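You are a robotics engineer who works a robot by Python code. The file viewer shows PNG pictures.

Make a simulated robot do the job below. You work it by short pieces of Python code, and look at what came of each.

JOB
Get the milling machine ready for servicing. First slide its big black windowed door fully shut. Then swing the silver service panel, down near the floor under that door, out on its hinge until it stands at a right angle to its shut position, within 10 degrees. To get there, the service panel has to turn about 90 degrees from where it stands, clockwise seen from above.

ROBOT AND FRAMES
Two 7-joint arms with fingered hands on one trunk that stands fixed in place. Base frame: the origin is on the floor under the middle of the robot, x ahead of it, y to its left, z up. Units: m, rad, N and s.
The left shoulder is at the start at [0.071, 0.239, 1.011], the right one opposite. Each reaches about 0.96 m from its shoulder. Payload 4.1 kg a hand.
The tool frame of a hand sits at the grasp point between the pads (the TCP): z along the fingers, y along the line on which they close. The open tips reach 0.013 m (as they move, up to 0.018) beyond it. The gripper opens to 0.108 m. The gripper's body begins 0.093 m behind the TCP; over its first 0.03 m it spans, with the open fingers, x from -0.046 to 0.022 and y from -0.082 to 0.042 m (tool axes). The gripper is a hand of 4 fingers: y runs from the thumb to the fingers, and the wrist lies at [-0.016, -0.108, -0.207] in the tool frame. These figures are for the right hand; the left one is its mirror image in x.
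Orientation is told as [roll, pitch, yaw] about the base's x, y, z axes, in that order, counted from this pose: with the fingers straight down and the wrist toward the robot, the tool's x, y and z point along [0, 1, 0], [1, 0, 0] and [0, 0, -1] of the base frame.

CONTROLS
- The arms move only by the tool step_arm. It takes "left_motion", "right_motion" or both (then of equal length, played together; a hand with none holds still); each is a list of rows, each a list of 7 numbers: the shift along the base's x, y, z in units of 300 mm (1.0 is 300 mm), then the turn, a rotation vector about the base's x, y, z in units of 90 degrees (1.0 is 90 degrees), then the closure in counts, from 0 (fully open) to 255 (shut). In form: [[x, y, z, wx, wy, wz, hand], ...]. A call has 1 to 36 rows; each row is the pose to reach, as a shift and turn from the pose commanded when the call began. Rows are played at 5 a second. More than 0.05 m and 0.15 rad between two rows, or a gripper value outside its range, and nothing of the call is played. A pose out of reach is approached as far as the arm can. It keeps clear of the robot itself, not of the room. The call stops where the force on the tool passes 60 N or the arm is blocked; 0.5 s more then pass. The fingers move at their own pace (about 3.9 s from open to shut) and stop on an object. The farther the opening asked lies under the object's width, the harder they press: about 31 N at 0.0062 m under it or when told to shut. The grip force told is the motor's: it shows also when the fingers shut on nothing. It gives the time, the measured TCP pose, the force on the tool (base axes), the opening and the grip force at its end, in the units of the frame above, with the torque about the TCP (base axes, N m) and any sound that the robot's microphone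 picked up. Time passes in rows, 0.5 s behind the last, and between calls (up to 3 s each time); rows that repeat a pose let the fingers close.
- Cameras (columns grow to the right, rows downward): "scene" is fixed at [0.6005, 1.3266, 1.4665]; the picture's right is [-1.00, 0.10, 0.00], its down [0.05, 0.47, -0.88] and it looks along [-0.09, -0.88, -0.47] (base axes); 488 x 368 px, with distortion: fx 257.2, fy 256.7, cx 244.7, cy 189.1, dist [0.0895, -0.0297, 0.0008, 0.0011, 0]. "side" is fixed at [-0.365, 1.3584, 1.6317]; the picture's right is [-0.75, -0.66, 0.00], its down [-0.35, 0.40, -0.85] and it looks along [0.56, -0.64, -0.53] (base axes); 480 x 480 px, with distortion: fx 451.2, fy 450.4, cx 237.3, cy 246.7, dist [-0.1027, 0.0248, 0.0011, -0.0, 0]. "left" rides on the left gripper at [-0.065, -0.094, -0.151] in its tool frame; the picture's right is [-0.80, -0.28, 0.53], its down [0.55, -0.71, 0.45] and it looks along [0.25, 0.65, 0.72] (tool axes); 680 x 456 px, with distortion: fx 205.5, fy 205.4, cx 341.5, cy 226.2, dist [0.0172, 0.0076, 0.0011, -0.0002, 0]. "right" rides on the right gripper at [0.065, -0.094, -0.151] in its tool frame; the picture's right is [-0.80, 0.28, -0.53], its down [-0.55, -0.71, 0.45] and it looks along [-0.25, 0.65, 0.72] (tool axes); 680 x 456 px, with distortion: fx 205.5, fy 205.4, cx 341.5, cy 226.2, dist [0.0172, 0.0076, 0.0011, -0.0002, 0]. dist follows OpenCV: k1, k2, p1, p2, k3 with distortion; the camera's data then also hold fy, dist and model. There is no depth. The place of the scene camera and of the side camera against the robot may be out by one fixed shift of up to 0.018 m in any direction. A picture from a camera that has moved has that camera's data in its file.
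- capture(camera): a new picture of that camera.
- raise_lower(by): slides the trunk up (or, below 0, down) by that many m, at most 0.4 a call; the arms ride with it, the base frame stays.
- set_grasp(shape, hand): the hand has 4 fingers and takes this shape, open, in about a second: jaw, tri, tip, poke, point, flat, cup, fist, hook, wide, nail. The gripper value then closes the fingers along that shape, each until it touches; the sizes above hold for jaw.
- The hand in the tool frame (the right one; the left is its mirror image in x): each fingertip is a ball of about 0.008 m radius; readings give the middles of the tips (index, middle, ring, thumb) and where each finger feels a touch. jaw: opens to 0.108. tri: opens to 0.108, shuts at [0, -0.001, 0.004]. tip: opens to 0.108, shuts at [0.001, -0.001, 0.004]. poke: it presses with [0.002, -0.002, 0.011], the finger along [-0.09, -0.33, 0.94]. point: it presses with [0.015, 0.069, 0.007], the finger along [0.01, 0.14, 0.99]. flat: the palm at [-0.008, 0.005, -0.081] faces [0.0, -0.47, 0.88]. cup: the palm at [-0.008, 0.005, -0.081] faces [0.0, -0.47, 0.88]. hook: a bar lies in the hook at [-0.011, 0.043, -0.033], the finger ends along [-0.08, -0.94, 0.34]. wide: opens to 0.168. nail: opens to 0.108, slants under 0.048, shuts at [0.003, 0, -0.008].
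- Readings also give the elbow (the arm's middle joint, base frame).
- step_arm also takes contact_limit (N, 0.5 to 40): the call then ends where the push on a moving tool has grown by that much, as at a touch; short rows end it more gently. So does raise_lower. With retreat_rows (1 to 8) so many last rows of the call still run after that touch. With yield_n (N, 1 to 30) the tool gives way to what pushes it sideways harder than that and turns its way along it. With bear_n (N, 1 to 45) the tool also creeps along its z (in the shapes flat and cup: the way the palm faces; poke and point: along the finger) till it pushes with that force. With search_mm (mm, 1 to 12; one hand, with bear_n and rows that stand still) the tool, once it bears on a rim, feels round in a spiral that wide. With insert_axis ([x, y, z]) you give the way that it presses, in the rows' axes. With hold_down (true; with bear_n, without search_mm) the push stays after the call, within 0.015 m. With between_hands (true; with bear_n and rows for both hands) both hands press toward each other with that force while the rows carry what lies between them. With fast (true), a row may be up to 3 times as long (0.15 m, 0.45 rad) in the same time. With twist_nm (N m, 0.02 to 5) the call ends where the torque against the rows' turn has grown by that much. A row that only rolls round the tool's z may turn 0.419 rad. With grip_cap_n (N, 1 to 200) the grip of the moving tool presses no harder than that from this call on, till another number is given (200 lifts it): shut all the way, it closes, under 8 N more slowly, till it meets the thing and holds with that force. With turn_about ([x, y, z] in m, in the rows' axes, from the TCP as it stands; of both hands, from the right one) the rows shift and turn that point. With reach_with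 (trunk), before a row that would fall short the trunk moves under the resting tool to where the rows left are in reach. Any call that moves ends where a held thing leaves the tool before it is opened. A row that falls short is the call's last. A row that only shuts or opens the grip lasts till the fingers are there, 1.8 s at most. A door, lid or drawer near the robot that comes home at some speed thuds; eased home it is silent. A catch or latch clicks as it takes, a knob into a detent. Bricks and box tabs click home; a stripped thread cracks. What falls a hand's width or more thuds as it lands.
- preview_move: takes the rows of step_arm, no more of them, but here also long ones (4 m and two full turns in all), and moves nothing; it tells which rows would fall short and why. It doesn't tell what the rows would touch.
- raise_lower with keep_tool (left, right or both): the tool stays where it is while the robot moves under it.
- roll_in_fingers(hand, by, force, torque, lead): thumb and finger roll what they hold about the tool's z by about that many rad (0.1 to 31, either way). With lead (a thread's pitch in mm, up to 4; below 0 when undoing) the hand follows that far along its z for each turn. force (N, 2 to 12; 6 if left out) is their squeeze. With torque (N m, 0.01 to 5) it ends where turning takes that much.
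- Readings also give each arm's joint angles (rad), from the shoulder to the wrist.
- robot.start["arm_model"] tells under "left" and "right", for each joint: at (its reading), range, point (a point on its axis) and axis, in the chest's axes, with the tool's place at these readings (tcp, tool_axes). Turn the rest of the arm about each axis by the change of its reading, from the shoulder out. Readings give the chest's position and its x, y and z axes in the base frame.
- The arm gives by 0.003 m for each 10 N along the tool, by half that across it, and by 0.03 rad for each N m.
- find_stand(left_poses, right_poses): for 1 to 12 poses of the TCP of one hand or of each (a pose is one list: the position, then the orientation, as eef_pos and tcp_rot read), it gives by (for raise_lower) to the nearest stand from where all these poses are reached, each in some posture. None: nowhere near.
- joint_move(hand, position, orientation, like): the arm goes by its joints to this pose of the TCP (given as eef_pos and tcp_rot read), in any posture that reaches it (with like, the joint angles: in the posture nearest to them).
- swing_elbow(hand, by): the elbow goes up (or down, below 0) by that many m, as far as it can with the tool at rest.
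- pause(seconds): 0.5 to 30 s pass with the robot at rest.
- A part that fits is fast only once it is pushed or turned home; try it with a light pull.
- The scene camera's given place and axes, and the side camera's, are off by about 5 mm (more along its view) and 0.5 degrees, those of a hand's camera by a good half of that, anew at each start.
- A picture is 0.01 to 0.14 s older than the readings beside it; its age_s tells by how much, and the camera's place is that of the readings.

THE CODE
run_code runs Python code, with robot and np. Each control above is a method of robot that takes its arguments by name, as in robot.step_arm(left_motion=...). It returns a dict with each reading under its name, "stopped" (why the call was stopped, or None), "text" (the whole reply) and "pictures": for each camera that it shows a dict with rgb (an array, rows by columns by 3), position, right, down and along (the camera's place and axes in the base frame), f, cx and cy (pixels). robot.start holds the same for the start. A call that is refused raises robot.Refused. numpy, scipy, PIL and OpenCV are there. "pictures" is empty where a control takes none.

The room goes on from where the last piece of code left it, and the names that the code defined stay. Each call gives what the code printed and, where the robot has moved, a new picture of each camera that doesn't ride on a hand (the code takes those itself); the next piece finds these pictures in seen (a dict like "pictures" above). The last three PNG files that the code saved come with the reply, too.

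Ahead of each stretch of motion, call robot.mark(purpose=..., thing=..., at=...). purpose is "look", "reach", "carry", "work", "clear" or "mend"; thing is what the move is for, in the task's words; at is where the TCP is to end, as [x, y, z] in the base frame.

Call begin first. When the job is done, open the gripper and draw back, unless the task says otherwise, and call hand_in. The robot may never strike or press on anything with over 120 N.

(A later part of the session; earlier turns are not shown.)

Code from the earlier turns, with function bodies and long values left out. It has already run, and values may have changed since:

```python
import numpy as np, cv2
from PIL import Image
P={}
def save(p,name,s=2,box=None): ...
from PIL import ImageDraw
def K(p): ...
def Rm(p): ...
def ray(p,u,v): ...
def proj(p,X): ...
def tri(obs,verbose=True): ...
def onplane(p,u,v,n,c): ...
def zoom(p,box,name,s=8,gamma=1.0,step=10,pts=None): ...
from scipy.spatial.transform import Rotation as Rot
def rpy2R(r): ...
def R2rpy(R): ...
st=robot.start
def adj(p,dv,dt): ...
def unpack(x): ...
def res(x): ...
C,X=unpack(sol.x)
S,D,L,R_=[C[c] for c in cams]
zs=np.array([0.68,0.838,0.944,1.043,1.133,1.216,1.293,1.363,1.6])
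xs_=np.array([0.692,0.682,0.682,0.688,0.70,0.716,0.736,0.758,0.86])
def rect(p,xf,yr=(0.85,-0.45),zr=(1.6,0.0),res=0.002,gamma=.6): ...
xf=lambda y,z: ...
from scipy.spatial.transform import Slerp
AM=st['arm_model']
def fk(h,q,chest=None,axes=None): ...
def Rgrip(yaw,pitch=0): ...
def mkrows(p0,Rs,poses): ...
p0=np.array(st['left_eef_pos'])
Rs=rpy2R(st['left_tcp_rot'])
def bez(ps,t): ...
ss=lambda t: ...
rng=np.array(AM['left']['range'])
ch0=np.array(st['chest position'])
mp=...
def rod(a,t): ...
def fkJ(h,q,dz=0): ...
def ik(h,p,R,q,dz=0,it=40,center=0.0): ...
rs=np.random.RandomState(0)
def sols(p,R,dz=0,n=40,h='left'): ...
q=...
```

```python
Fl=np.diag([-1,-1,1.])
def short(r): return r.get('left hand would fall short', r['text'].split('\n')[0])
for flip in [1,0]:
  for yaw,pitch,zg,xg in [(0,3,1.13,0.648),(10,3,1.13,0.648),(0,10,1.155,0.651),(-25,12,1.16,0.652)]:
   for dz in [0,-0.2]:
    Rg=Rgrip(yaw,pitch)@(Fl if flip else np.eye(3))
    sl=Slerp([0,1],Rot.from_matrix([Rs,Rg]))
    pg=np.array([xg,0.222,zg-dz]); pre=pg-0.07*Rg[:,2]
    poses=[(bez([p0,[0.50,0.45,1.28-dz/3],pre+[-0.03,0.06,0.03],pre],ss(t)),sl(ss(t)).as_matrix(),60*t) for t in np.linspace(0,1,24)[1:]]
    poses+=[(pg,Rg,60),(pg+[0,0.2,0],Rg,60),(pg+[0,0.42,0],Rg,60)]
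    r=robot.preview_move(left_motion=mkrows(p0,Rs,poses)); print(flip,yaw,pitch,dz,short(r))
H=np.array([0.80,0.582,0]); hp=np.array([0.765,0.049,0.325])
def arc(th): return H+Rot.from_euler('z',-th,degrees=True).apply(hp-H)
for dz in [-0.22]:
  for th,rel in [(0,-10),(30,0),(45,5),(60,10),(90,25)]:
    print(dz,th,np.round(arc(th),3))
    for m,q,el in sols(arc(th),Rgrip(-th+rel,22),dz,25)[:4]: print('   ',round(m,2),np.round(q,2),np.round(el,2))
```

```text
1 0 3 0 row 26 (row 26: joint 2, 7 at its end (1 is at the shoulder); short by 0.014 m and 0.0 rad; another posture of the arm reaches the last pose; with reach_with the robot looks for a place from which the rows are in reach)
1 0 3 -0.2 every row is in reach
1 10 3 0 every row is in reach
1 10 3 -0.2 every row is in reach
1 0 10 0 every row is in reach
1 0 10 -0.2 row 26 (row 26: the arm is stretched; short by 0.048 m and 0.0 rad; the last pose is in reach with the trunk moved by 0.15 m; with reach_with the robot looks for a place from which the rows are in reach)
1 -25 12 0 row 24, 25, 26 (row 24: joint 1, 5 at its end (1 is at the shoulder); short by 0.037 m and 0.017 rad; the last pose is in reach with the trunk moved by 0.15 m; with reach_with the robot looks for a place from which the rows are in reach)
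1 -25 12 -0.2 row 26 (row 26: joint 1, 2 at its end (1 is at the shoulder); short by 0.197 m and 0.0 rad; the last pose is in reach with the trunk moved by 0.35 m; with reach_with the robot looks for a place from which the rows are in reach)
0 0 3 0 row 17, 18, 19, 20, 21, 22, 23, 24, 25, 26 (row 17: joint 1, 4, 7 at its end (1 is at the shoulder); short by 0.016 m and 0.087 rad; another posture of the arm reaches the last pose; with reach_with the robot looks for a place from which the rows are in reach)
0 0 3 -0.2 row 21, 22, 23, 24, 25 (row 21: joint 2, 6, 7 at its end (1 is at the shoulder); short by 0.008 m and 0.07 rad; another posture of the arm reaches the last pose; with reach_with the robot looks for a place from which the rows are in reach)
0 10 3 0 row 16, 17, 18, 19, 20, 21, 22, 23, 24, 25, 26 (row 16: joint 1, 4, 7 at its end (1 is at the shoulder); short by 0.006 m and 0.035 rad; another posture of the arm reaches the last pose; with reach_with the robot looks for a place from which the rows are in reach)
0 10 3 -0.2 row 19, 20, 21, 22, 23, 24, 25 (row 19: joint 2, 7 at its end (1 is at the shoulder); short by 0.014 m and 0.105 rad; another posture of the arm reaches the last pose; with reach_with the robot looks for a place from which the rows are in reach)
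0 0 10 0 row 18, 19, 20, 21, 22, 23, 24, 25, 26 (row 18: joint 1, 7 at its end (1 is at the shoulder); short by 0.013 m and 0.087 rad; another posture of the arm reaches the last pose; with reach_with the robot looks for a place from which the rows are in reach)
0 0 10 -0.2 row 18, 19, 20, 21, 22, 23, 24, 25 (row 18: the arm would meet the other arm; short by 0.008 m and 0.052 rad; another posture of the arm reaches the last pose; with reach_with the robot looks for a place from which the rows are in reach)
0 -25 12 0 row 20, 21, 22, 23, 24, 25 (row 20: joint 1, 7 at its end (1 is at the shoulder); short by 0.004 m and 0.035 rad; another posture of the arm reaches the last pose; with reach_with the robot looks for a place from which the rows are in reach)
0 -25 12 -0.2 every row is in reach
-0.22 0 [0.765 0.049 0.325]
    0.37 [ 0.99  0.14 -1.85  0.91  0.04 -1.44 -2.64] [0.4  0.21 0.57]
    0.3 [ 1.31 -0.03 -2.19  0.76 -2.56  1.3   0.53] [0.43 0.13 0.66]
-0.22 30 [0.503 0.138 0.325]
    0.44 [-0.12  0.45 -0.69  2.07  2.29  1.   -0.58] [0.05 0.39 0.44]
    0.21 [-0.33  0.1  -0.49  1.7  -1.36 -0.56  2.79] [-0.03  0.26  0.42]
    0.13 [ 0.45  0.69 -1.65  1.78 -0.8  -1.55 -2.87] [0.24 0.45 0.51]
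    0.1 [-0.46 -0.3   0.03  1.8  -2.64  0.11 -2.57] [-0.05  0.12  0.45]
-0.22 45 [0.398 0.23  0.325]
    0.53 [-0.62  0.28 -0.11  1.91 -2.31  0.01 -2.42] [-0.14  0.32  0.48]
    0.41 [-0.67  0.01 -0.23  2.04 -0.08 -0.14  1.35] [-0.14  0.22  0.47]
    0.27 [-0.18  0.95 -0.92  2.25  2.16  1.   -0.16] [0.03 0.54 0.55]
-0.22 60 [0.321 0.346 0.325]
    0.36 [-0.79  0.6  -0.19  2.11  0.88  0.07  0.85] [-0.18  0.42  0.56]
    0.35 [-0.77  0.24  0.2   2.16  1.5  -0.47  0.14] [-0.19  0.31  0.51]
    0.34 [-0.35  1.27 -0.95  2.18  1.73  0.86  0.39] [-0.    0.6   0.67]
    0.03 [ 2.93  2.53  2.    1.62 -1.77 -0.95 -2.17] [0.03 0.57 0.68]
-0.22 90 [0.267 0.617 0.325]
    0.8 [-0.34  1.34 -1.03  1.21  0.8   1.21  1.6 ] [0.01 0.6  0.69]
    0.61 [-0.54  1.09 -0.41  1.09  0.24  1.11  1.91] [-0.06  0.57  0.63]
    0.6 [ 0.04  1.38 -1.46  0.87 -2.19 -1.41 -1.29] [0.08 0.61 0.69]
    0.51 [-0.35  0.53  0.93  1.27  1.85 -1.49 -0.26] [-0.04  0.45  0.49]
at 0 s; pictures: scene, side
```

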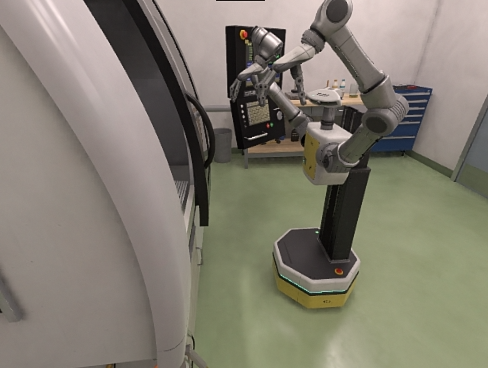

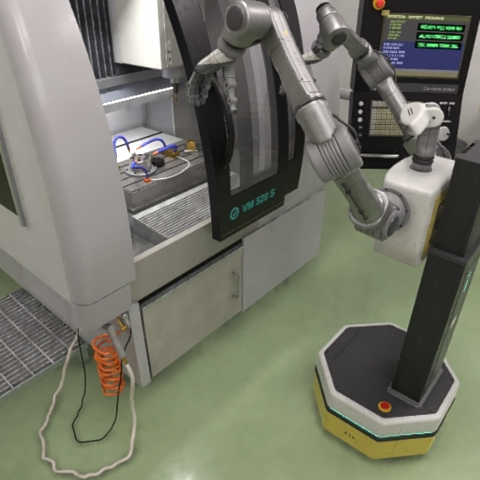

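```python
def track(q,poses,dz,center=0.0):
    Q=[];E=[];PT=[]
    for p,R in poses:
        q,e,pts=ik('left',np.array(p),R,q,dz,25,center);Q.append(q);E.append(e);PT.append(pts)
        if e>0.003: return None
    Q=np.array(Q);return Q,np.minimum(Q-rng[:,0],rng[:,1]-Q).min(0),np.array(PT)
def allsols(p,R,dz,n):
    out=[]
    for k in range(n):
        q,e,pts=ik('left',np.array(p),R,rs.uniform(rng[:,0],rng[:,1]),dz,60)
        if e<1e-3 and not any(np.abs(q-o).max()<0.2 for o in out): out.append(q)
    return out
def best(poses,dz,n=60,k=3):
    out=[]
    for q in allsols(*poses[0],dz,n):
        t=track(q,poses,dz)
        if t is not None: out.append(t)
    out.sort(key=lambda t:-t[1].min())
    for Q,m,PT in out[:k]: print('   m',m.min().round(2),'j',m.argmin()+1,Q[0].round(2),Q[len(Q)//2].round(2),Q[-1].round(2),'el',PT[0,3].round(2),PT[len(Q)//2,3].round(2),PT[-1,3].round(2))
    return out
import time;t0=time.time()
for dz in [-0.2,-0.27,-0.33]:
  for pitch in [10,22]:
    print('panel',dz,pitch)
    poses=[(arc(th),Rgrip(-10-th*60/90,pitch)) for th in np.linspace(0,90,19)]
    best(poses,dz)
print(time.time()-t0)
for flip,yaw in [(0,0),(0,-15),(1,0),(1,10)]:
  for dz in [0,-0.22]:
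    print('door',flip,yaw,dz)
    Rg=Rgrip(yaw,5)@(Fl if flip else np.eye(3)); pg=np.array([0.65,0.222,1.135])
    poses=[(pg-0.07*Rg[:,2],Rg)]+[(pg+[0,y,0],Rg) for y in np.linspace(0,0.4,9)]+[(pg+[0,0.38,0]-0.08*Rg[:,2],Rg)]
    best(poses,dz,k=4)
```

```text
0.5 ]
panel -0.27 22
   m 0.11 j 4 [ 0.63  0.07 -0.67  1.26  2.37  1.34 -0.42] [-0.16  1.03 -0.9   2.4   2.27  1.07 -0.24] [-0.36  1.47 -1.04  1.31  0.78  1.25  1.61] el [0.32 0.22 0.44] [0.04 0.56 0.53] [0.02 0.62 0.68]
   m 0.1 j 4 [ 0.77  0.18 -0.93  1.22  2.6   1.47 -0.24] [ 0.23  1.12 -1.38  2.41  2.24  1.36 -0.04] [ 0.01  1.53 -1.61  1.35  1.    1.39  1.48] el [0.36 0.24 0.48] [0.14 0.57 0.56] [0.07 0.62 0.7 ]
   m 0.06 j 7 [ 0.47 -0.28 -0.2   0.87 -1.47 -0.94  2.94] [-0.65  0.26 -0.31  2.05 -1.   -0.21  2.46] [-0.56  0.87  0.19  1.04 -0.47  1.25  2.33] el [0.25 0.11 0.42] [-0.15  0.31  0.43] [-0.08  0.53  0.54]
panel -0.33 10
   m 0.1 j 4 [ 0.41 -0.21 -0.26  1.4   1.87  0.98 -0.52] [-0.6   0.61 -0.25  2.42  2.42  0.44 -0.56] [-0.59  0.85  0.63  1.29  2.51 -1.35 -0.26] el [0.24 0.14 0.35] [-0.13  0.44  0.41] [-0.1   0.53  0.48]
   m 0.04 j 4 [ 0.68  0.15 -0.81  1.36  2.33  1.43 -0.24] [-0.01  1.13 -1.12  2.48  2.06  1.23  0.03] [-0.23  1.55 -1.27  1.35  0.9   1.49  1.68] el [0.34 0.25 0.4 ] [0.08 0.57 0.5 ] [0.04 0.62 0.65]
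   m 0.03 j 4 [ 0.89  0.26 -1.13  1.32  2.62  1.59 -0.02] [ 0.5   1.15 -1.74  2.48  2.06  1.61  0.2 ] [ 0.31  1.55 -2.05  1.38  1.11  1.68  1.56] el [0.39 0.26 0.46] [0.21 0.57 0.53] [0.11 0.62 0.65]
panel -0.33 22
   m 0.16 j 2 [ 0.47 -0.24 -0.32  1.06 -1.26 -1.05  2.74] [-0.63  0.41 -0.42  2.25 -0.84 -0.45  2.36] [-0.71  0.99  0.2   1.24 -0.33  1.15  2.36] el [0.25 0.12 0.36] [-0.14  0.36  0.38] [-0.11  0.55  0.53]
   m 0.03 j 2 [ 0.45 -0.37 -0.08  1.05 -1.48 -0.91  2.71] [-0.66  0.28 -0.37  2.29 -0.63 -0.41  2.05] [-0.77  1.11  0.03  1.29 -0.08  1.1   2.2 ] el [0.24 0.09 0.37] [-0.15  0.32  0.37] [-0.11  0.57  0.57]
   m 0.03 j 7 [ 0.94  0.28 -1.45  1.25 -0.2  -1.61 -2.97] [ 0.58  1.15 -2.    2.26 -1.02 -1.59 -2.77] [ 0.57  1.6  -2.21  1.13 -2.02 -1.57 -1.37] el [0.4  0.27 0.47] [0.22 0.57 0.54] [0.13 0.62 0.68]
5.166649580001831
door 0 0 0
   m 0.12 j 2 [ 0.97 -0.28 -0.05  2.18 -1.14 -1.61  1.55] [ 0.96  0.06  0.37  2.1  -0.63 -1.47  1.48] [ 0.91  0.41  0.71  2.14 -0.16 -1.58  1.3 ] el [0.37 0.08 0.81] [0.41 0.22 0.82] [0.4  0.36 0.84]
   m 0.03 j 6 [ 0.99  0.09 -0.3   2.21 -0.94 -1.98  1.8 ] [ 0.83  0.37  0.11  2.12 -0.47 -1.64  1.82] [ 0.68  0.63  0.53  2.16 -0.02 -1.58  1.67] el [0.42 0.21 0.83] [0.39 0.34 0.81] [0.33 0.45 0.81]
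door 0 0 -0.22
   m 0.16 j 2 [ 1.68 -0.24  0.38  1.79 -1.2  -1.65  1.35] [ 1.63  0.09  0.63  1.7  -0.84 -1.48  1.21] [ 1.67  0.45  0.82  1.68 -0.56 -1.57  0.94] el [0.42 0.03 0.82] [0.47 0.16 0.84] [0.46 0.29 0.9 ]
   m 0.16 j 6 [ 1.61 -0.05  0.15  1.81 -1.03 -1.85  1.45] [ 1.52  0.24  0.43  1.72 -0.69 -1.62  1.37] [ 1.54  0.56  0.66  1.71 -0.41 -1.67  1.12] el [0.45 0.1  0.82] [0.48 0.22 0.82] [0.46 0.34 0.86]
   m 0.12 j 5 [ 1.61 -0.16  0.41  2.17  2.02  1.76 -2.13] [ 1.54  0.16  0.78  1.98  2.46  1.58 -2.2 ] [ 1.56  0.52  1.02  1.87  2.73  1.66 -2.43] el [0.44 0.07 0.81] [0.47 0.2  0.82] [0.46 0.33 0.86]
   m 0.03 j 6 [ 2.36  1.16 -1.36  1.85 -2.26  1.98 -0.3 ] [ 2.2   1.51 -1.42  1.72 -2.36  1.51 -0.54] [ 2.19  1.89 -1.4   1.64 -2.23  1.21 -0.89] el [0.27 0.43 1.1 ] [0.22 0.53 1.02] [0.1  0.59 0.96]
door 0 -15 0
   m 0.16 j 4 [ 0.99 -0.15  0.04  2.35 -0.75 -1.75  1.43] [ 0.95  0.16  0.46  2.18 -0.24 -1.58  1.38] [ 0.89  0.53  0.86  2.07  0.25 -1.65  1.22] el [0.39 0.13 0.82] [0.41 0.26 0.82] [0.39 0.41 0.85]
   m 0.13 j 4 [ 2.23  1.33 -1.71  2.39 -2.42  1.71  0.2 ] [ 2.13  1.73 -1.85  2.14 -2.62  1.13 -0.08] [ 2.11  2.19 -1.85  1.87 -2.32  0.56 -0.7 ] el [0.27 0.49 1.27] [0.16 0.58 1.19] [0.01 0.6  1.1 ]
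   m 0.1 j 3 [ 2.56  1.21 -2.13  2.37 -2.37  1.55  0.42] [ 2.57  1.64 -2.38  2.13 -2.65  1.08  0.08] [ 2.62  2.29 -2.2   1.84 -2.28  0.68 -0.95] el [0.24 0.44 1.33] [0.16 0.56 1.24] [0.03 0.61 1.04]
   m 0.04 j 6 [ 1.46  1.26 -0.73  2.41 -2.6   1.97 -0.26] [ 1.15  1.71 -0.72  2.13 -2.58  1.21 -0.29] [ 0.94  2.21 -0.92  1.9  -2.54  0.44 -0.13] el [0.33 0.52 1.12] [0.17 0.6  1.12] [0.02 0.57 1.2 ]
door 0 -15 -0.22
   m 0.37 j 6 [ 2.35  1.37 -1.37  1.93 -2.17  1.63 -0.39] [ 2.18  1.64 -1.42  1.7  -2.18  1.18 -0.69] [ 2.14  1.96 -1.44  1.45 -1.84  0.87 -1.26] el [0.23 0.49 1.07] [0.18 0.56 1.  ] [0.08 0.6  0.94]
   m 0.23 j 6 [ 2.07  1.32 -0.98  1.94 -2.27  1.78 -0.51] [ 1.85  1.62 -0.99  1.7  -2.23  1.26 -0.76] [ 1.71  1.96 -1.03  1.44 -1.8   0.85 -1.25] el [0.27 0.49 1.03] [0.2  0.56 0.97] [0.08 0.59 0.94]
   m 0.19 j 6 [ 1.68 -0.1   0.39  1.92 -0.84 -1.82  1.22] [ 1.63  0.2   0.65  1.76 -0.5  -1.66  1.11] [ 1.67  0.61  0.86  1.6  -0.24 -1.74  0.89] el [0.44 0.08 0.84] [0.47 0.2  0.85] [0.44 0.35 0.91]
   m 0.08 j 2 [ 1.87 -0.32  0.72  1.91 -1.03 -1.57  1.03] [ 1.82  0.05  0.93  1.74 -0.7  -1.51  0.88] [ 1.87  0.52  1.06  1.56 -0.47 -1.65  0.65] el [0.39 0.   0.87] [0.45 0.13 0.9 ] [0.44 0.3  0.97]
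door 1 0 0
   m 0.36 j 4 [ 0.85  0.67  0.36  2.16 -1.99  1.46  1.78] [ 0.74  0.8   0.57  1.63 -1.69  1.42  1.2 ] [ 0.63  1.03  0.83  1.27 -1.47  1.64  0.93] el [0.37 0.44 0.86] [0.32 0.49 0.86] [0.26 0.56 0.9 ]
   m 0.23 j 4 [ 2.33  1.75 -2.25  2.28 -0.5  -0.2   0.89] [ 0.39  1.69 -0.24  1.76 -0.28  0.41  0.5 ] [-0.3   1.63  0.48  1.39 -0.21  0.92  0.36] el [0.15 0.58 1.19] [0.14 0.61 1.07] [0.07 0.62 1.05]
   m 0.18 j 4 [ 2.09  1.76 -2.01  2.33 -0.29 -0.23  0.67] [ 0.4   1.72 -0.27  1.78 -0.2   0.39  0.43] [-0.33  1.64  0.49  1.4  -0.18  0.91  0.34] el [0.15 0.58 1.18] [0.13 0.61 1.08] [0.07 0.62 1.05]
   m 0.13 j 3 [ 2.51  1.72 -2.43  2.24 -0.71 -0.18  1.14] [ 0.39  1.67 -0.22  1.75 -0.34  0.43  0.55] [-0.26  1.62  0.47  1.39 -0.25  0.93  0.39] el [0.15 0.57 1.21] [0.14 0.62 1.06] [0.07 0.62 1.04]
door 1 0 -0.22
   m 0.44 j 4 [ 2.16  1.6  -1.39  1.74 -1.11  0.59  1.78] [ 1.75  1.67 -1.2   1.33 -0.53  0.78  0.96] [ 1.68  1.78 -1.17  0.93 -0.34  1.24  0.69] el [0.19 0.55 1.01] [0.19 0.58 0.96] [0.15 0.59 0.95]
   m 0.42 j 4 [ 1.42  1.24 -0.24  2.1   1.35 -1.16 -0.8 ] [ 1.21  1.36 -0.03  1.63  1.74 -1.14 -1.45] [ 1.15  1.54  0.17  1.2   2.01 -1.44 -1.83] el [0.32 0.53 0.9 ] [0.28 0.56 0.87] [0.21 0.59 0.89]
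   m 0.37 j 5 [ 1.89  1.6  -0.98  2.12  1.48 -0.68 -0.71] [ 1.71  1.69 -0.9   1.62  2.21 -0.77 -1.65] [ 1.65  1.8  -0.78  1.15  2.49 -1.21 -2.06] el [0.21 0.56 0.98] [0.18 0.58 0.96] [0.14 0.59 0.95]
   m 0.36 j 6 [ 1.4   0.97 -0.01  2.09  1.23 -1.46 -0.88] [ 1.25  1.11  0.22  1.64  1.5  -1.43 -1.43] [ 1.24  1.35  0.4   1.23  1.71 -1.65 -1.76] el [0.39 0.47 0.86] [0.35 0.52 0.84] [0.27 0.57 0.88]
door 1 10 0
   m 0.26 j 4 [ 0.94  1.21 -0.1   2.25 -2.11  1.08  2.36] [ 0.45  1.36  0.15  1.74 -1.4   0.69  1.42] [ 0.13  1.31  0.61  1.49 -1.07  1.    0.97] el [0.3  0.56 1.  ] [0.19 0.6  0.97] [0.12 0.61 0.94]
   m 0.26 j 4 [ 0.9   0.91  0.12  2.25 -2.15  1.34  2.14] [ 0.59  1.03  0.38  1.74 -1.69  1.08  1.43] [ 0.38  1.13  0.72  1.48 -1.38  1.27  1.07] el [0.35 0.5  0.93] [0.26 0.56 0.89] [0.19 0.59 0.89]
   m 0.23 j 4 [ 1.47  1.61 -0.84  2.28 -2.19  0.7   2.77] [ 0.4   1.78 -0.29  1.86 -0.43  0.17  0.72] [-0.38  1.57  0.63  1.56 -0.46  0.67  0.59] el [0.21 0.58 1.15] [0.12 0.61 1.1 ] [0.05 0.62 1.03]
   m 0.13 j 7 [ 1.71  1.64 -1.12  2.3  -2.25  0.65  2.87] [ 0.4   1.79 -0.31  1.87 -0.36  0.15  0.65] [-0.41  1.58  0.64  1.56 -0.42  0.66  0.57] el [0.2  0.57 1.17] [0.12 0.61 1.1 ] [0.05 0.62 1.04]
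door 1 10 -0.22
   m 0.68 j 4 [ 1.78  1.41 -0.69  1.77 -1.68  1.01  2.21] [ 1.39  1.56 -0.54  1.36 -1.16  0.88  1.42] [ 1.06  1.75 -0.3   1.09 -0.76  1.1   0.99] el [0.27 0.53 0.98] [0.23 0.58 0.92] [0.15 0.6  0.91]
   m 0.65 j 4 [ 1.64  1.3  -0.45  1.76 -1.77  1.15  2.19] [ 1.29  1.44 -0.26  1.34 -1.35  1.03  1.47] [ 1.05  1.6  -0.02  1.05 -1.06  1.24  1.09] el [0.31 0.52 0.95] [0.26 0.57 0.89] [0.19 0.6  0.89]
   m 0.65 j 1 [ 2.32  1.54 -1.46  1.78 -1.5   0.7   2.22] [ 1.92  1.7  -1.35  1.42 -0.8   0.66  1.24] [ 1.79  1.88 -1.28  1.17 -0.47  0.97  0.85] el [0.2  0.53 1.04] [0.18 0.57 0.97] [0.12 0.59 0.95]
   m 0.38 j 4 [ 1.47  0.94 -0.14  2.13  1.03 -1.57 -0.73] [ 1.23  1.12  0.15  1.75  1.31 -1.39 -1.27] [ 1.12  1.34  0.42  1.47  1.58 -1.53 -1.57] el [0.4  0.45 0.88] [0.34 0.52 0.84] [0.27 0.57 0.85]
at 0 s; pictures: none, as the robot has not moved
```

```python
for dz in [-0.18,-0.21,-0.24]:
  for pitch,y0,y1 in [(10,-10,-70),(15,0,-70),(10,0,-90),(20,0,-90)]:
    poses=[(arc(th),Rgrip(y0+th*(y1-y0)/90,pitch)) for th in np.linspace(0,90,19)]
    poses=[(poses[0][0]-0.06*poses[0][1][:,2],poses[0][1])]+poses+[(poses[-1][0]-0.04*poses[-1][1][:,2],poses[-1][1])]
    t=track([0.63,0.1,-0.67,1.26,2.37,1.34,-0.42],poses,dz)
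    if t is None: print(dz,pitch,y0,y1,'fail');continue
    Q,m,PT=t; print(dz,pitch,y0,y1,m.round(2),Q[1].round(2),Q[-1].round(2))
```

```text
-0.18 10 -10 -70 fail
-0.18 15 0 -70 fail
-0.18 10 0 -90 fail
-0.18 20 0 -90 fail
-0.21 10 -10 -70 [0.89 0.37 0.78 0.32 0.76 0.17 1.03] [ 0.65 -0.04 -0.74  0.87  2.08  1.21  0.07] [ 0.    0.99 -1.79  0.35  1.21  1.84  1.97]
-0.21 15 0 -70 [0.86 0.25 1.18 0.35 0.72 0.39 1.18] [ 0.75 -0.15 -0.64  0.68  2.11  1.32  0.05] [-0.11  1.17 -1.39  0.7   0.86  1.61  1.82]
-0.21 10 0 -90 fail
-0.21 20 0 -90 fail
-0.24 10 -10 -70 [0.84 0.42 1.23 0.31 0.72 0.34 1.12] [ 0.62  0.02 -0.74  1.04  2.13  1.25 -0.04] [-0.13  1.2  -1.34  0.74  0.85  1.67  1.88]
-0.24 15 0 -70 [0.82 0.31 1.26 0.25 0.69 0.46 1.22] [ 0.7  -0.09 -0.66  0.9   2.15  1.39 -0.08] [-0.16  1.29 -1.31  0.9   0.83  1.55  1.78]
-0.24 10 0 -90 fail
-0.24 20 0 -90 [0.82 0.33 0.49 0.23 0.55 0.07 1.17] [ 0.7  -0.07 -0.64  0.95  2.23  1.41 -0.2 ] [ 0.16  1.1  -2.08  0.34  1.1   1.94  1.83]
at 0 s; pictures: none, as the robot has not moved
```

```python
print('pendant'); pe=tri([(S,244,34),(D,379,3.5)])
assert pe[1]<-0.45
robot.mark(purpose='reach',thing='big black windowed door',at=[0.652,0.222,1.135])
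r=robot.raise_lower(by=-0.25); print(r['text']); last=r
def cur(r): return np.array(r['left_eef_pos']),rpy2R(r['left_tcp_rot'])
p0,Rs=cur(r)
for yaw,pitch in [(0,5),(6,5),(10,5)]:
    Rg=Rgrip(yaw,pitch)@Fl
    sl=Slerp([0,1],Rot.from_matrix([Rs,Rg]))
    pg=np.array([0.652,0.222,1.135]); pre=pg-0.06*Rg[:,2]
    poses=[(bez([p0,[0.52,0.47,1.11],pre+[-0.02,0.08,0.0],pre],ss(t)),sl(ss(t)).as_matrix(),70*t) for t in np.linspace(0,1,24)[1:]]
    poses+=[(pg+[0,y,0],Rg,70) for y in np.linspace(0,0.42,8)]
    r=robot.preview_move(left_motion=mkrows(p0,Rs,poses)); print(yaw,pitch,short(r))
    t=track(last['left_joint angles'],[(a,b) for a,b,c in poses],-0.25)
    if t: print(t[1].round(2),t[0][22].round(2),t[0][-1].round(2))
```

```text
pendant
[ 0.4478 -0.3909  1.5349] [array([0. , 0.2]), array([-0. , -0.3])]
Traceback (most recent call last):
  File "code13", line 3, in <module>
    assert pe[1]<-0.45
           ^^^^^^^^^^^
AssertionError
at 0 s; pictures: none, as the robot has not moved
```

```python
rp,_=fk('right',st['right_joint angles']); print(rp.round(3))
zoom(S,(215,15,325,160),'a.png',7,0.6,pts=rp)
zoom(D,(320,0,480,185),'b.png',6,0.6,pts=rp)
zoom(R_,(360,360,560,456),'c.png',6,0.6)
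```

```text
[[ 0.07  -0.165  1.012]
 [ 0.086 -0.228  1.046]
 [ 0.168 -0.241  1.126]
 [ 0.353 -0.242  1.322]
 [ 0.389 -0.167  1.394]
 [ 0.369  0.052  1.476]
 [ 0.403  0.052  1.432]
 [ 0.478  0.068  1.269]]
at 0 s; pictures: a.png, b.png, c.png
```

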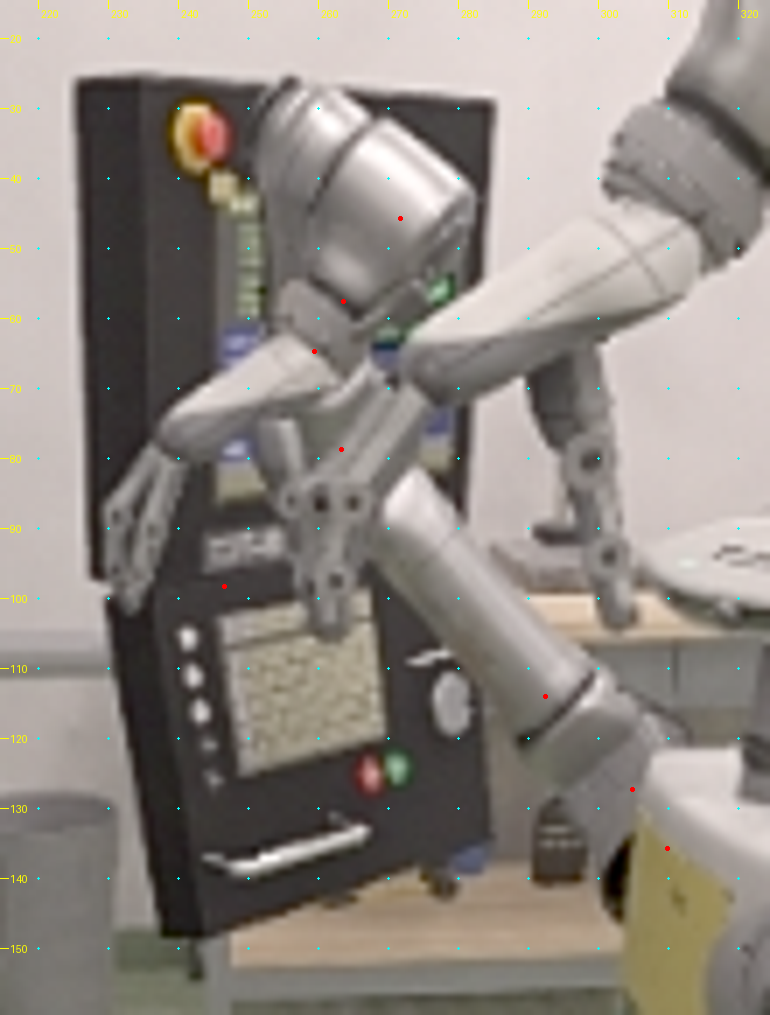

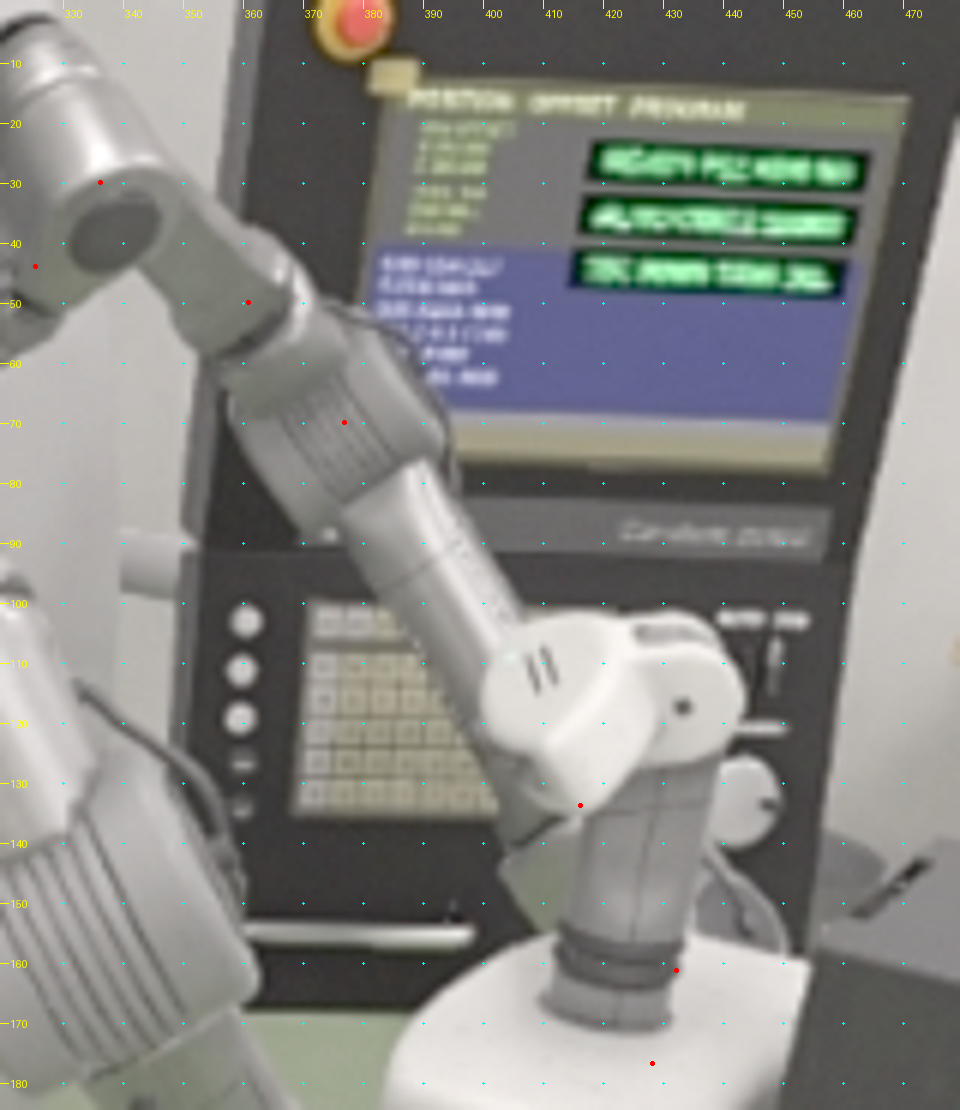

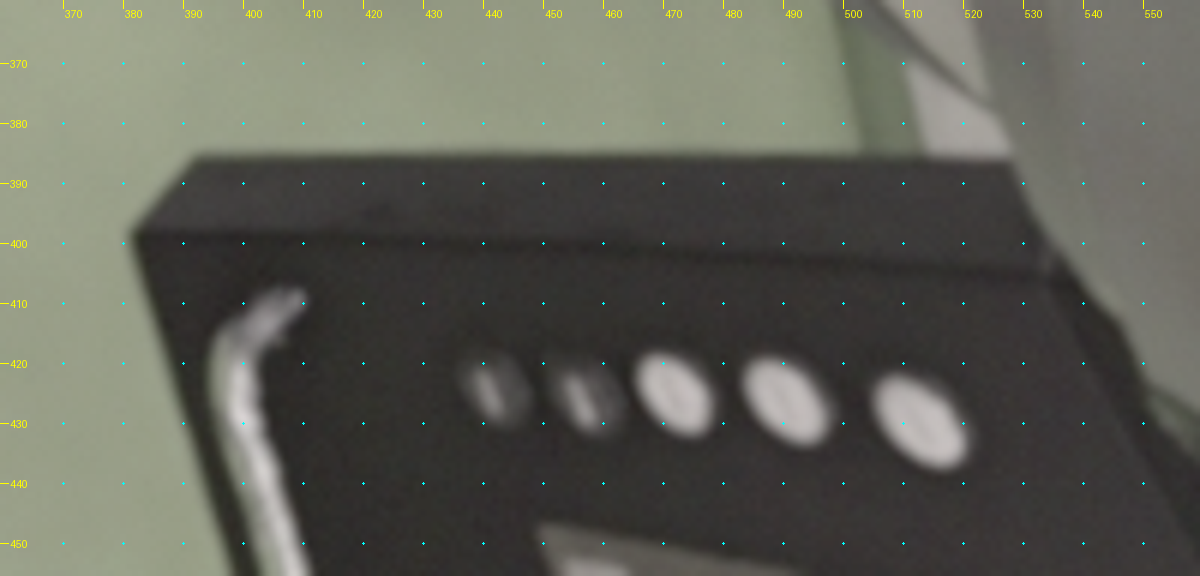

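```python
pend=[tri([(S,241.3,105.5),(D,360.5,103),(R_,513,429.5)]),
tri([(S,242.2,111),(D,359.8,111),(R_,490.5,426.5)]),
tri([(S,243.3,116),(D,359.5,119),(R_,472,425)]),
tri([(S,245,126),(D,359.8,134.3),(R_,442,425.5)]),
tri([(S,244,148.5),(R_,381,398)]),
tri([(S,236,97.5),(D,353,91.5),(R_,534,405)]),
tri([(S,248,138),(R_,399,420)]),
tri([(S,266,133.3),(D,397,155.3)])]
def segd(p,a,b):
    t=np.clip((p-a)@(b-a)/((b-a)@(b-a)),0,1);return np.linalg.norm(p-a-t*(b-a))
for dz in [0,-0.1,-0.2,-0.25,-0.3]:
    a=rp+[0,0,dz]
    edge=[pend[4]+(pend[5]-pend[4])*t for t in np.linspace(0,1,10)]+[pend[5]+[0,0,t] for t in np.linspace(0,0.3,10)]
    print(dz,[round(min(segd(p,a[i],a[i+1]) for i in range(1,6)),3) for p in pend],min(segd(p,a[i],a[i+1]) for i in range(1,6) for p in edge))
```

```text
[ 0.4665 -0.38    1.1564] [array([-0.,  0.]), array([ 0. , -0.1]), array([-0.3,  0. ])]
[ 0.4615 -0.3727  1.1246] [array([-0. , -0.1]), array([0. , 0.1]), array([-0.1,  0.1])]
[ 0.4554 -0.367   1.094 ] [array([-0.1, -0. ]), array([ 0. , -0.1]), array([-0.2,  0.4])]
[ 0.4436 -0.3661  1.0303] [array([ 0. , -0.1]), array([0.2, 0.1]), array([-0.3, -0.6])]
[ 0.4556 -0.3196  0.892 ] [array([-0.1, -0. ]), array([-0.2,  0.4])]
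[ 0.5003 -0.3654  1.2036] [array([0. , 0.6]), array([-0.1, -0.9]), array([0.1, 0.9])]
[ 0.4274 -0.3154  0.9636] [array([0.2, 0.1]), array([ 0.2, -0.7])]
[ 0.291  -0.4256  0.9602] [array([-0., -0.]), array([-0.,  0.])]
0 [np.float64(0.24), np.float64(0.251), np.float64(0.263), np.float64(0.294), np.float64(0.378), np.float64(0.226), np.float64(0.31), np.float64(0.277)] 0.19256076308418654
-0.1 [np.float64(0.19), np.float64(0.196), np.float64(0.205), np.float64(0.233), np.float64(0.311), np.float64(0.193), np.float64(0.243), np.float64(0.228)] 0.19244769828425778
-0.2 [np.float64(0.182), np.float64(0.17), np.float64(0.164), np.float64(0.179), np.float64(0.245), np.float64(0.208), np.float64(0.179), np.float64(0.196)] 0.17228161559816127
-0.25 [np.float64(0.197), np.float64(0.178), np.float64(0.163), np.float64(0.159), np.float64(0.213), np.float64(0.227), np.float64(0.148), np.float64(0.187)] 0.1621582994109789
-0.3 [np.float64(0.221), np.float64(0.198), np.float64(0.177), np.float64(0.154), np.float64(0.181), np.float64(0.251), np.float64(0.12), np.float64(0.184)] 0.15195049434300975
at 0 s; pictures: none, as the robot has not moved
```

```python
robot.mark(purpose='reach',thing='big black windowed door',at=[0.652,0.222,1.135])
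r=robot.raise_lower(by=-0.25); print(r['text']); last=r
def cur(r): return np.array(r['left_eef_pos']),rpy2R(r['left_tcp_rot'])
p0,Rs=cur(r)
for yaw,pitch in [(0,5),(6,5),(10,5)]:
    Rg=Rgrip(yaw,pitch)@Fl
    sl=Slerp([0,1],Rot.from_matrix([Rs,Rg]))
    pg=np.array([0.652,0.222,1.135]); pre=pg-0.06*Rg[:,2]
    poses=[(bez([p0,[0.52,0.47,1.11],pre+[-0.02,0.08,0.0],pre],ss(t)),sl(ss(t)).as_matrix(),70*t) for t in np.linspace(0,1,24)[1:]]
    poses+=[(pg+[0,y,0],Rg,70) for y in np.linspace(0,0.42,8)]
    r=robot.preview_move(left_motion=mkrows(p0,Rs,poses)); print(yaw,pitch,short(r))
    t=track(last['left_joint angles'],[(a,b) for a,b,c in poses],-0.25)
    if t: print(t[1].round(2),t[0][22].round(2),t[0][-1].round(2))
```

```text
time_s: 3.6
left_eef_pos: [0.4194, 0.5284, 1.0827]
left_tcp_rot: [-0.001, 0.003, -0.003]
left_wrist_force: [-0.5, 0.6, 0.1]
left_moment: [0.02, 0.02, -0.02]
left_width: 0.1075
left_gripper_force: 0.0
left_shape: jaw
left_fingertips: [[-0.0096, 0.0609, 0.004], [0.0098, 0.0611, 0.0037], [0.0287, 0.0619, -0.0002], [0.0078, -0.0608, 0.0019]]
left_joint angles: [0.059, 2.299, 0.712, 1.243, 2.126, -1.738, 0.185]
left_elbow: [0.0865, 0.5135, 1.0354]
right_eef_pos: [0.4817, 0.0704, 1.017]
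right_tcp_rot: [-0.002, 0.002, 0.002]
right_wrist_force: [0.0, 0.4, 0.4]
right_moment: [0.0, -0.03, -0.01]
right_width: 0.1082
right_gripper_force: 0.0
right_shape: jaw
right_fingertips: [[0.0092, 0.0604, 0.0034], [-0.0099, 0.0615, 0.0037], [-0.0275, 0.0618, -0.0007], [-0.0071, -0.0609, 0.0022]]
right_joint angles: [2.3, 0.618, -1.04, 1.204, -1.56, 1.915, -2.028]
right_elbow: [0.3533, -0.2417, 1.0722]
trunk travel left (down, up): [-0.268, 0.672]
chest position: [0.0021, 0.0017, 0.761]
chest axes: [[1.0, 0.0, -0.0026], [0.0, 1.0, -0.002], [0.0026, 0.002, 1.0]]
0 5 row 31 (row 31: the arm is stretched; short by 0.054 m and 0.0 rad; the last pose is in reach with the trunk moved by 0.15 m; with reach_with the robot looks for a place from which the rows are in reach)
6 5 row 31 (row 31: the arm is stretched; short by 0.024 m and 0.0 rad; another posture of the arm reaches the last pose; with reach_with the robot looks for a place from which the rows are in reach)
10 5 every row is in reach
[0.11 0.1  0.34 0.31 0.27 0.28 0.76] [-0.2   2.38  0.89  1.94  1.44 -0.41 -0.43] [-1.04  2.45  2.23  0.34  2.04 -1.35 -2.24]
at 4 s; pictures: scene, side
```

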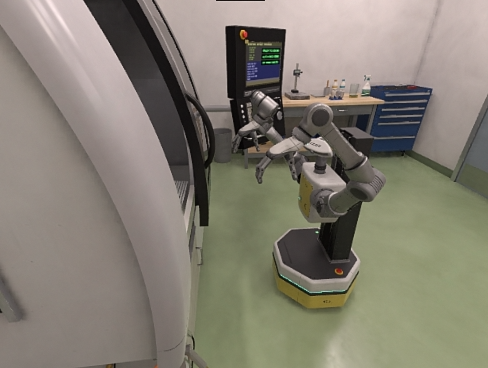

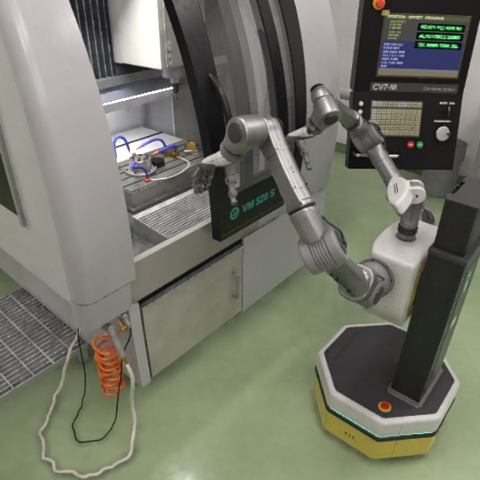

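```python
# hand camera mount corrections (camera frame) from the adjustment
corr={}
for c in ['left','right']:
    corr[c]=(Rm(P[c]).T@Rm(C[c]), Rm(P[c]).T@(C[c]['position']-P[c]['position']))
def cap(c):
    p=robot.capture(camera=c)['pictures'][c]; q=dict(p)
    if c in corr:
        Rr=Rm(p)@corr[c][0]; q['position']=p['position']+Rm(p)@corr[c][1]; q['right'],q['down'],q['along']=Rr.T
    else:
        for k in ['position','right','down','along']: q[k]=C[c][k]
    return q
L1,R1,D1,S1=cap('left'),cap('right'),cap('side'),cap('scene')
bow=np.array([onplane(S,*uv,[0,1,0],0.222) for uv in [(186,95),(193,100),(199,108),(205,118),(209.5,129),(212,140),(211.5,151),(209,160),(205,166)]])
zoom(L1,(340,0,680,300),'a.png',4,0.55,20,pts=bow); zoom(R1,(120,0,460,300),'b.png',4,0.55,20,pts=bow)
Rg=Rgrip(5,2)@Fl; pg=np.array([0.651,0.222,1.122]); pre=pg-0.065*Rg[:,2]
poses=[(pre,Rg)]+[(pg+[0,y,0],Rg) for y in np.linspace(0,0.42,9)]+[(pg+[0,0.38,0]-0.08*Rg[:,2],Rg)]
q0=np.array(last['left_joint angles'])
for like in [[1.42,1.24,-0.24,2.1,1.35,-1.16,-0.8],[1.0,1.5,0.0,2.1,1.2,-1.0,-0.8],[0.6,1.8,0.3,2.1,1.2,-0.8,-0.6]]:
    t=track(like,poses,-0.25)
    if t is None: print('fail'); continue
    Q,m,PT=t; print(m.round(2),Q[0].round(2),Q[-1].round(2),PT[0,3].round(2))
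    for s in np.linspace(0,1,7):
        pts,Rt,_=fkJ('left',q0+(Q[0]-q0)*s,-0.25); print('    ',pts[-1].round(3),pts[5].round(2),pts[3].round(2))
```

```text
[1.45 0.98 2.19 0.41 0.87 0.57 0.95] [ 1.48  1.22 -0.31  2.11  1.2  -1.19 -0.72] [ 1.05  1.59  0.18  1.32  1.99 -1.27 -1.78] [0.33 0.52 0.88]
     [0.416 0.525 1.086] [0.31 0.54 1.29] [0.08 0.51 1.03]
     [0.418 0.586 1.054] [0.28 0.59 1.25] [0.07 0.56 0.98]
     [0.453 0.608 1.02 ] [0.3  0.61 1.19] [0.09 0.59 0.92]
     [0.512 0.582 1.004] [0.33 0.59 1.16] [0.13 0.6  0.88]
     [0.574 0.504 1.018] [0.37 0.52 1.14] [0.2  0.6  0.85]
     [0.608 0.378 1.064] [0.39 0.42 1.14] [0.27 0.57 0.85]
     [0.586 0.216 1.124] [0.37 0.31 1.15] [0.33 0.52 0.88]
[1.44 0.91 2.13 0.4  0.77 0.6  0.94] [ 1.5   1.27 -0.38  2.11  1.21 -1.12 -0.7 ] [ 1.04  1.65  0.11  1.31  2.09 -1.21 -1.81] [0.32 0.52 0.89]
     [0.416 0.525 1.086] [0.31 0.54 1.29] [0.08 0.51 1.03]
     [0.419 0.585 1.056] [0.28 0.59 1.25] [0.07 0.55 0.98]
     [0.454 0.606 1.025] [0.3  0.61 1.2 ] [0.08 0.59 0.93]
     [0.512 0.581 1.01 ] [0.33 0.58 1.16] [0.13 0.6  0.88]
     [0.573 0.504 1.025] [0.37 0.52 1.14] [0.19 0.6  0.86]
     [0.607 0.378 1.069] [0.39 0.42 1.14] [0.26 0.57 0.86]
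     [0.586 0.216 1.124] [0.37 0.31 1.15] [0.32 0.52 0.89]
fail
at 4 s; pictures: a.png, b.png
```

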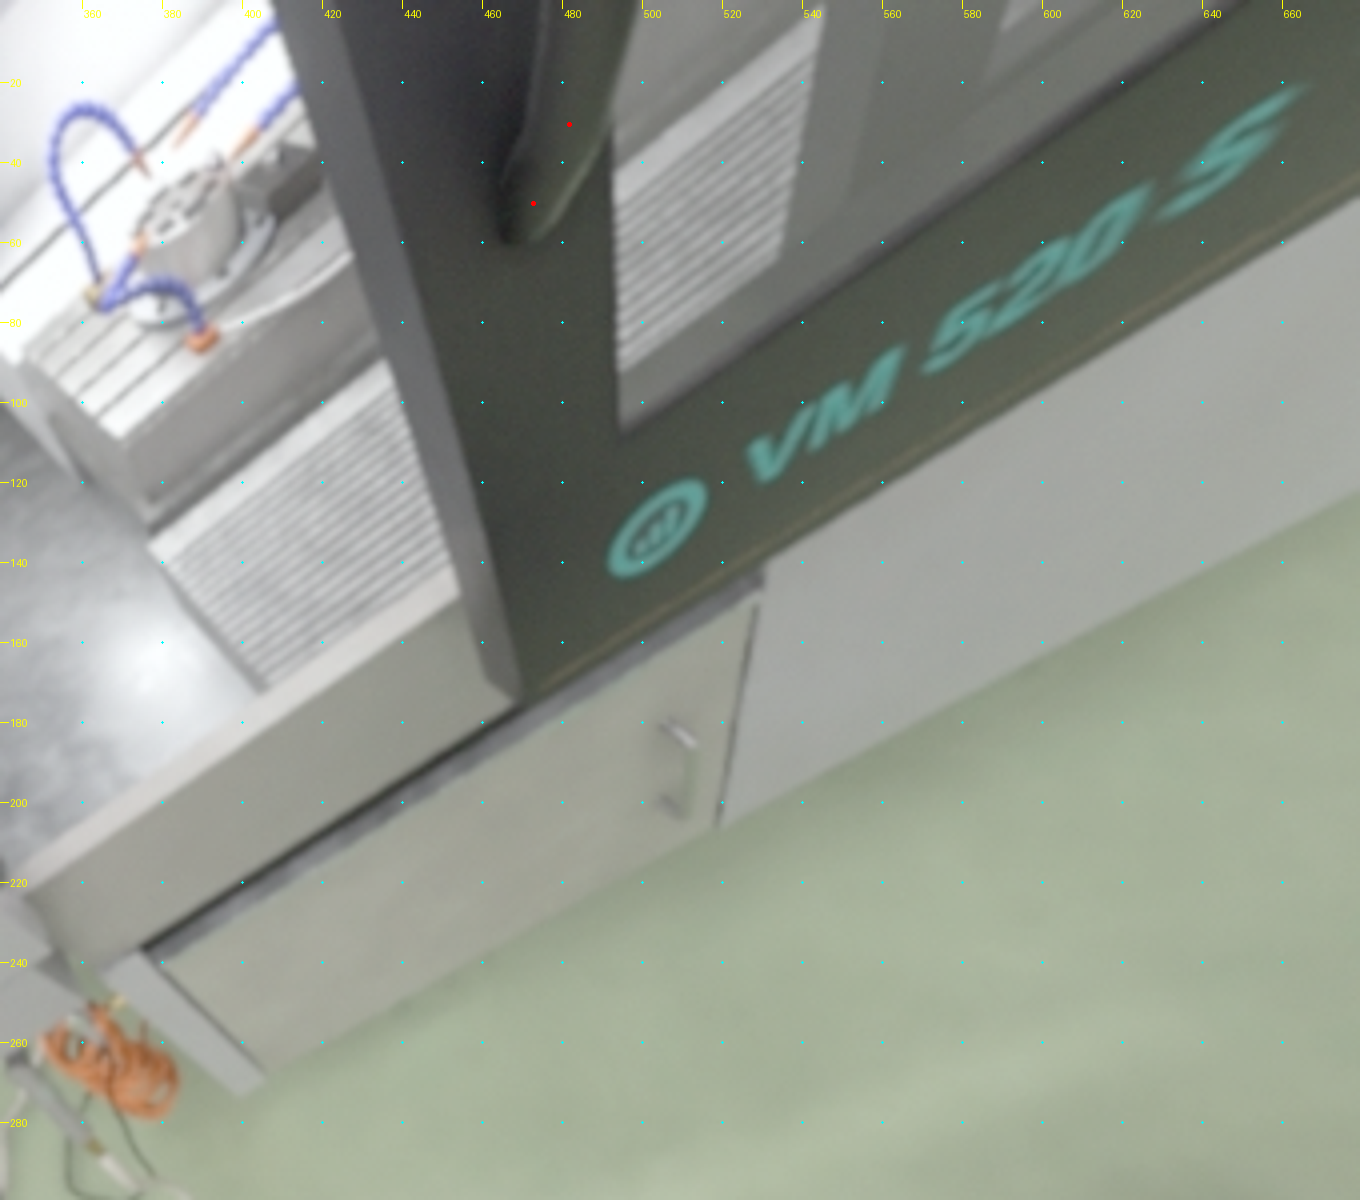

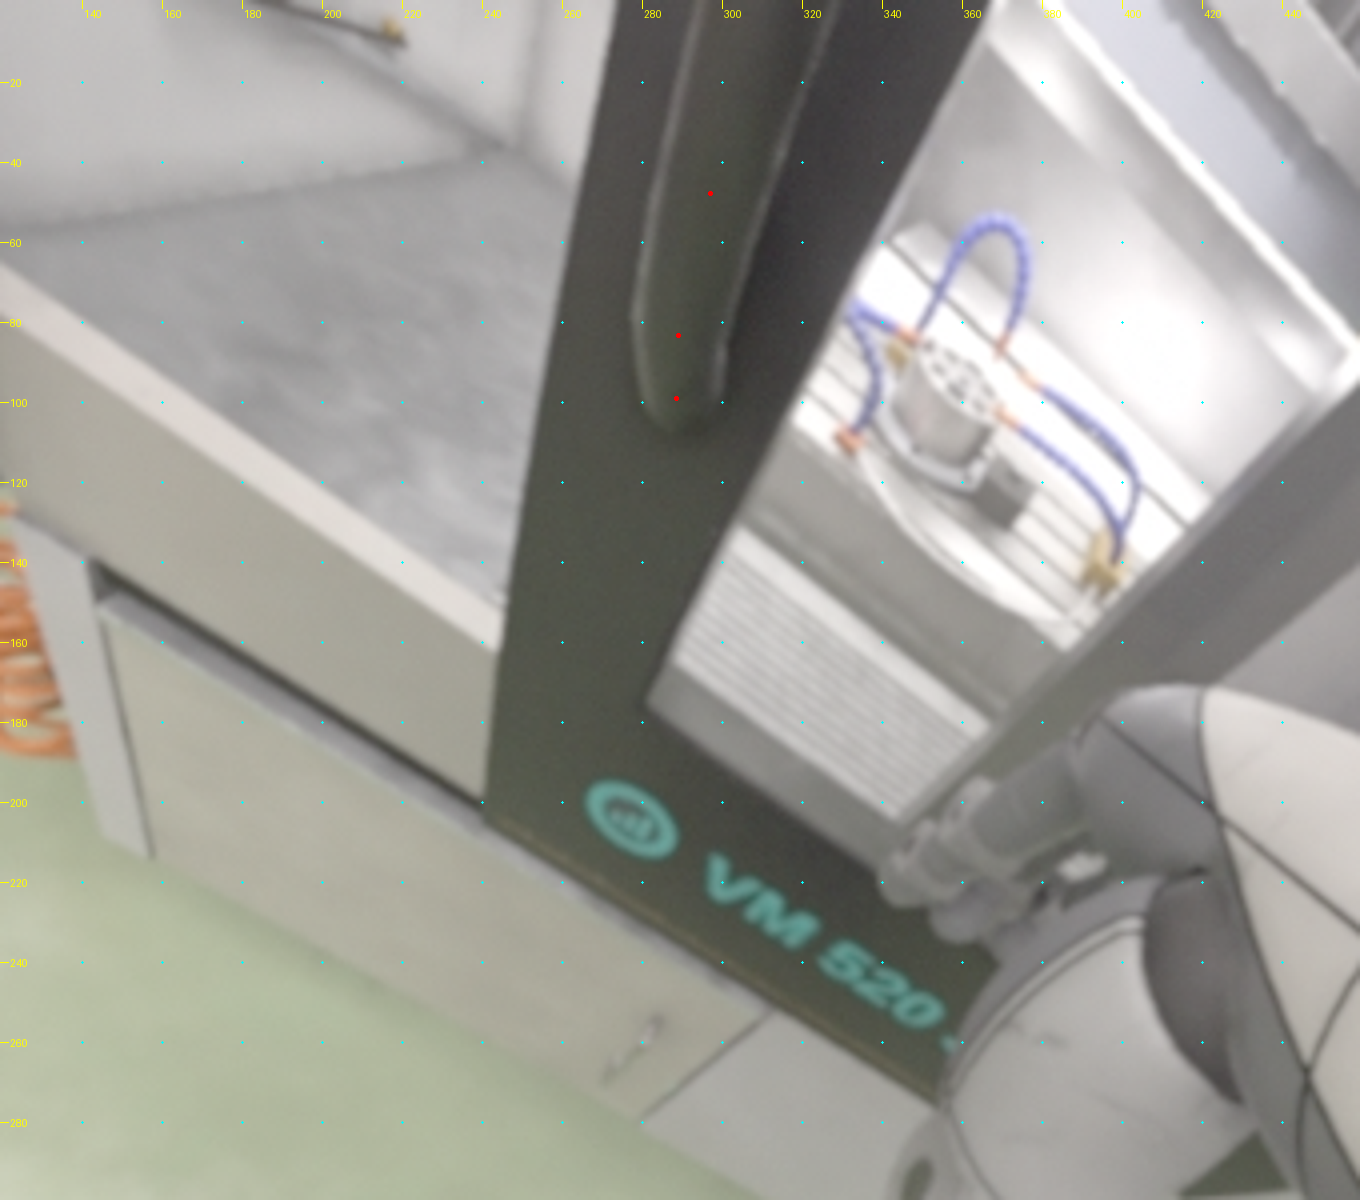

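```python
handpts=np.array([[-0.01,0.07,0.012],[0.03,0.07,0.008],[0.008,-0.068,0.012],[0.051,0.078,-0.03],[-0.025,0.078,-0.03],[0.051,0.04,-0.09],[-0.025,0.04,-0.09],[-0.065,-0.094,-0.151]])
def dbow(p,dy=0): return min(segd(p,bow[i]+[0,dy,0],bow[i+1]+[0,dy,0]) for i in range(len(bow)-1))-0.015
for back in [0.065,0.08,0.095]:
    pre=pg-back*Rg[:,2]
    qd,e,_=ik('left',pre,Rg,[1.5,1.3,-0.42,2.11,1.25,-1.12,-0.7],-0.25)
    dm=[];xm=[];zm=[]
    for s in np.linspace(0,1,40):
        pts,Rt,_=fkJ('left',q0+(qd-q0)*s,-0.25); hp_=pts[-1]+handpts@Rt.T
        dm.append(min(dbow(p) for p in hp_)); xm.append(hp_[:,0].max()); zm.append(pts[-1,2])
    print(back,qd.round(2),min(dm),max(xm),min(zm))
```

```text
0.065 [ 1.52  1.29 -0.4   2.11  1.22 -1.1  -0.69] 0.0021968982408115366 0.6502104392578518 1.0124115830650848
0.08 [ 1.52  1.31 -0.39  2.14  1.23 -1.11 -0.66] 0.013921390144235192 0.6386782473644945 1.0163692610070334
0.095 [ 1.53  1.33 -0.37  2.17  1.25 -1.13 -0.64] 0.027389716564016363 0.6272978203306151 1.0202558564792121
at 4 s; pictures: none, as the robot has not moved
```

```python
pre=np.array([0.55,0.245,1.115])
qd,e,_=ik('left',pre,Rg,[1.45,1.35,-0.35,2.15,1.3,-1.12,-0.7],-0.25)
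dm=[]
for s in np.linspace(0,1,40):
    pts,Rt,_=fkJ('left',q0+(qd-q0)*s,-0.25); dm.append(min(dbow(p) for p in pts[-1]+handpts@Rt.T))
print(qd.round(2),min(dm)); assert min(dm)>0.03
robot.mark(purpose='reach',thing='handle of the big black windowed door',at=[0.651,0.222,1.122])
try:
    r=robot.joint_move(hand='left',position=pre.tolist(),orientation=R2rpy(Rg).tolist(),like=qd.tolist()); print(r['text']); last=r
    L2=cap('left'); zoom(L2,(0,0,680,456),'a.png',2,0.6,40,pts=bow)
except robot.Refused as ex: print('refused',ex)
```

```text
[ 1.41  1.4  -0.28  2.19  1.32 -1.08 -0.69] 0.04419641545214798
refused it found no way there; nothing moved
at 4 s; pictures: scene, side
```

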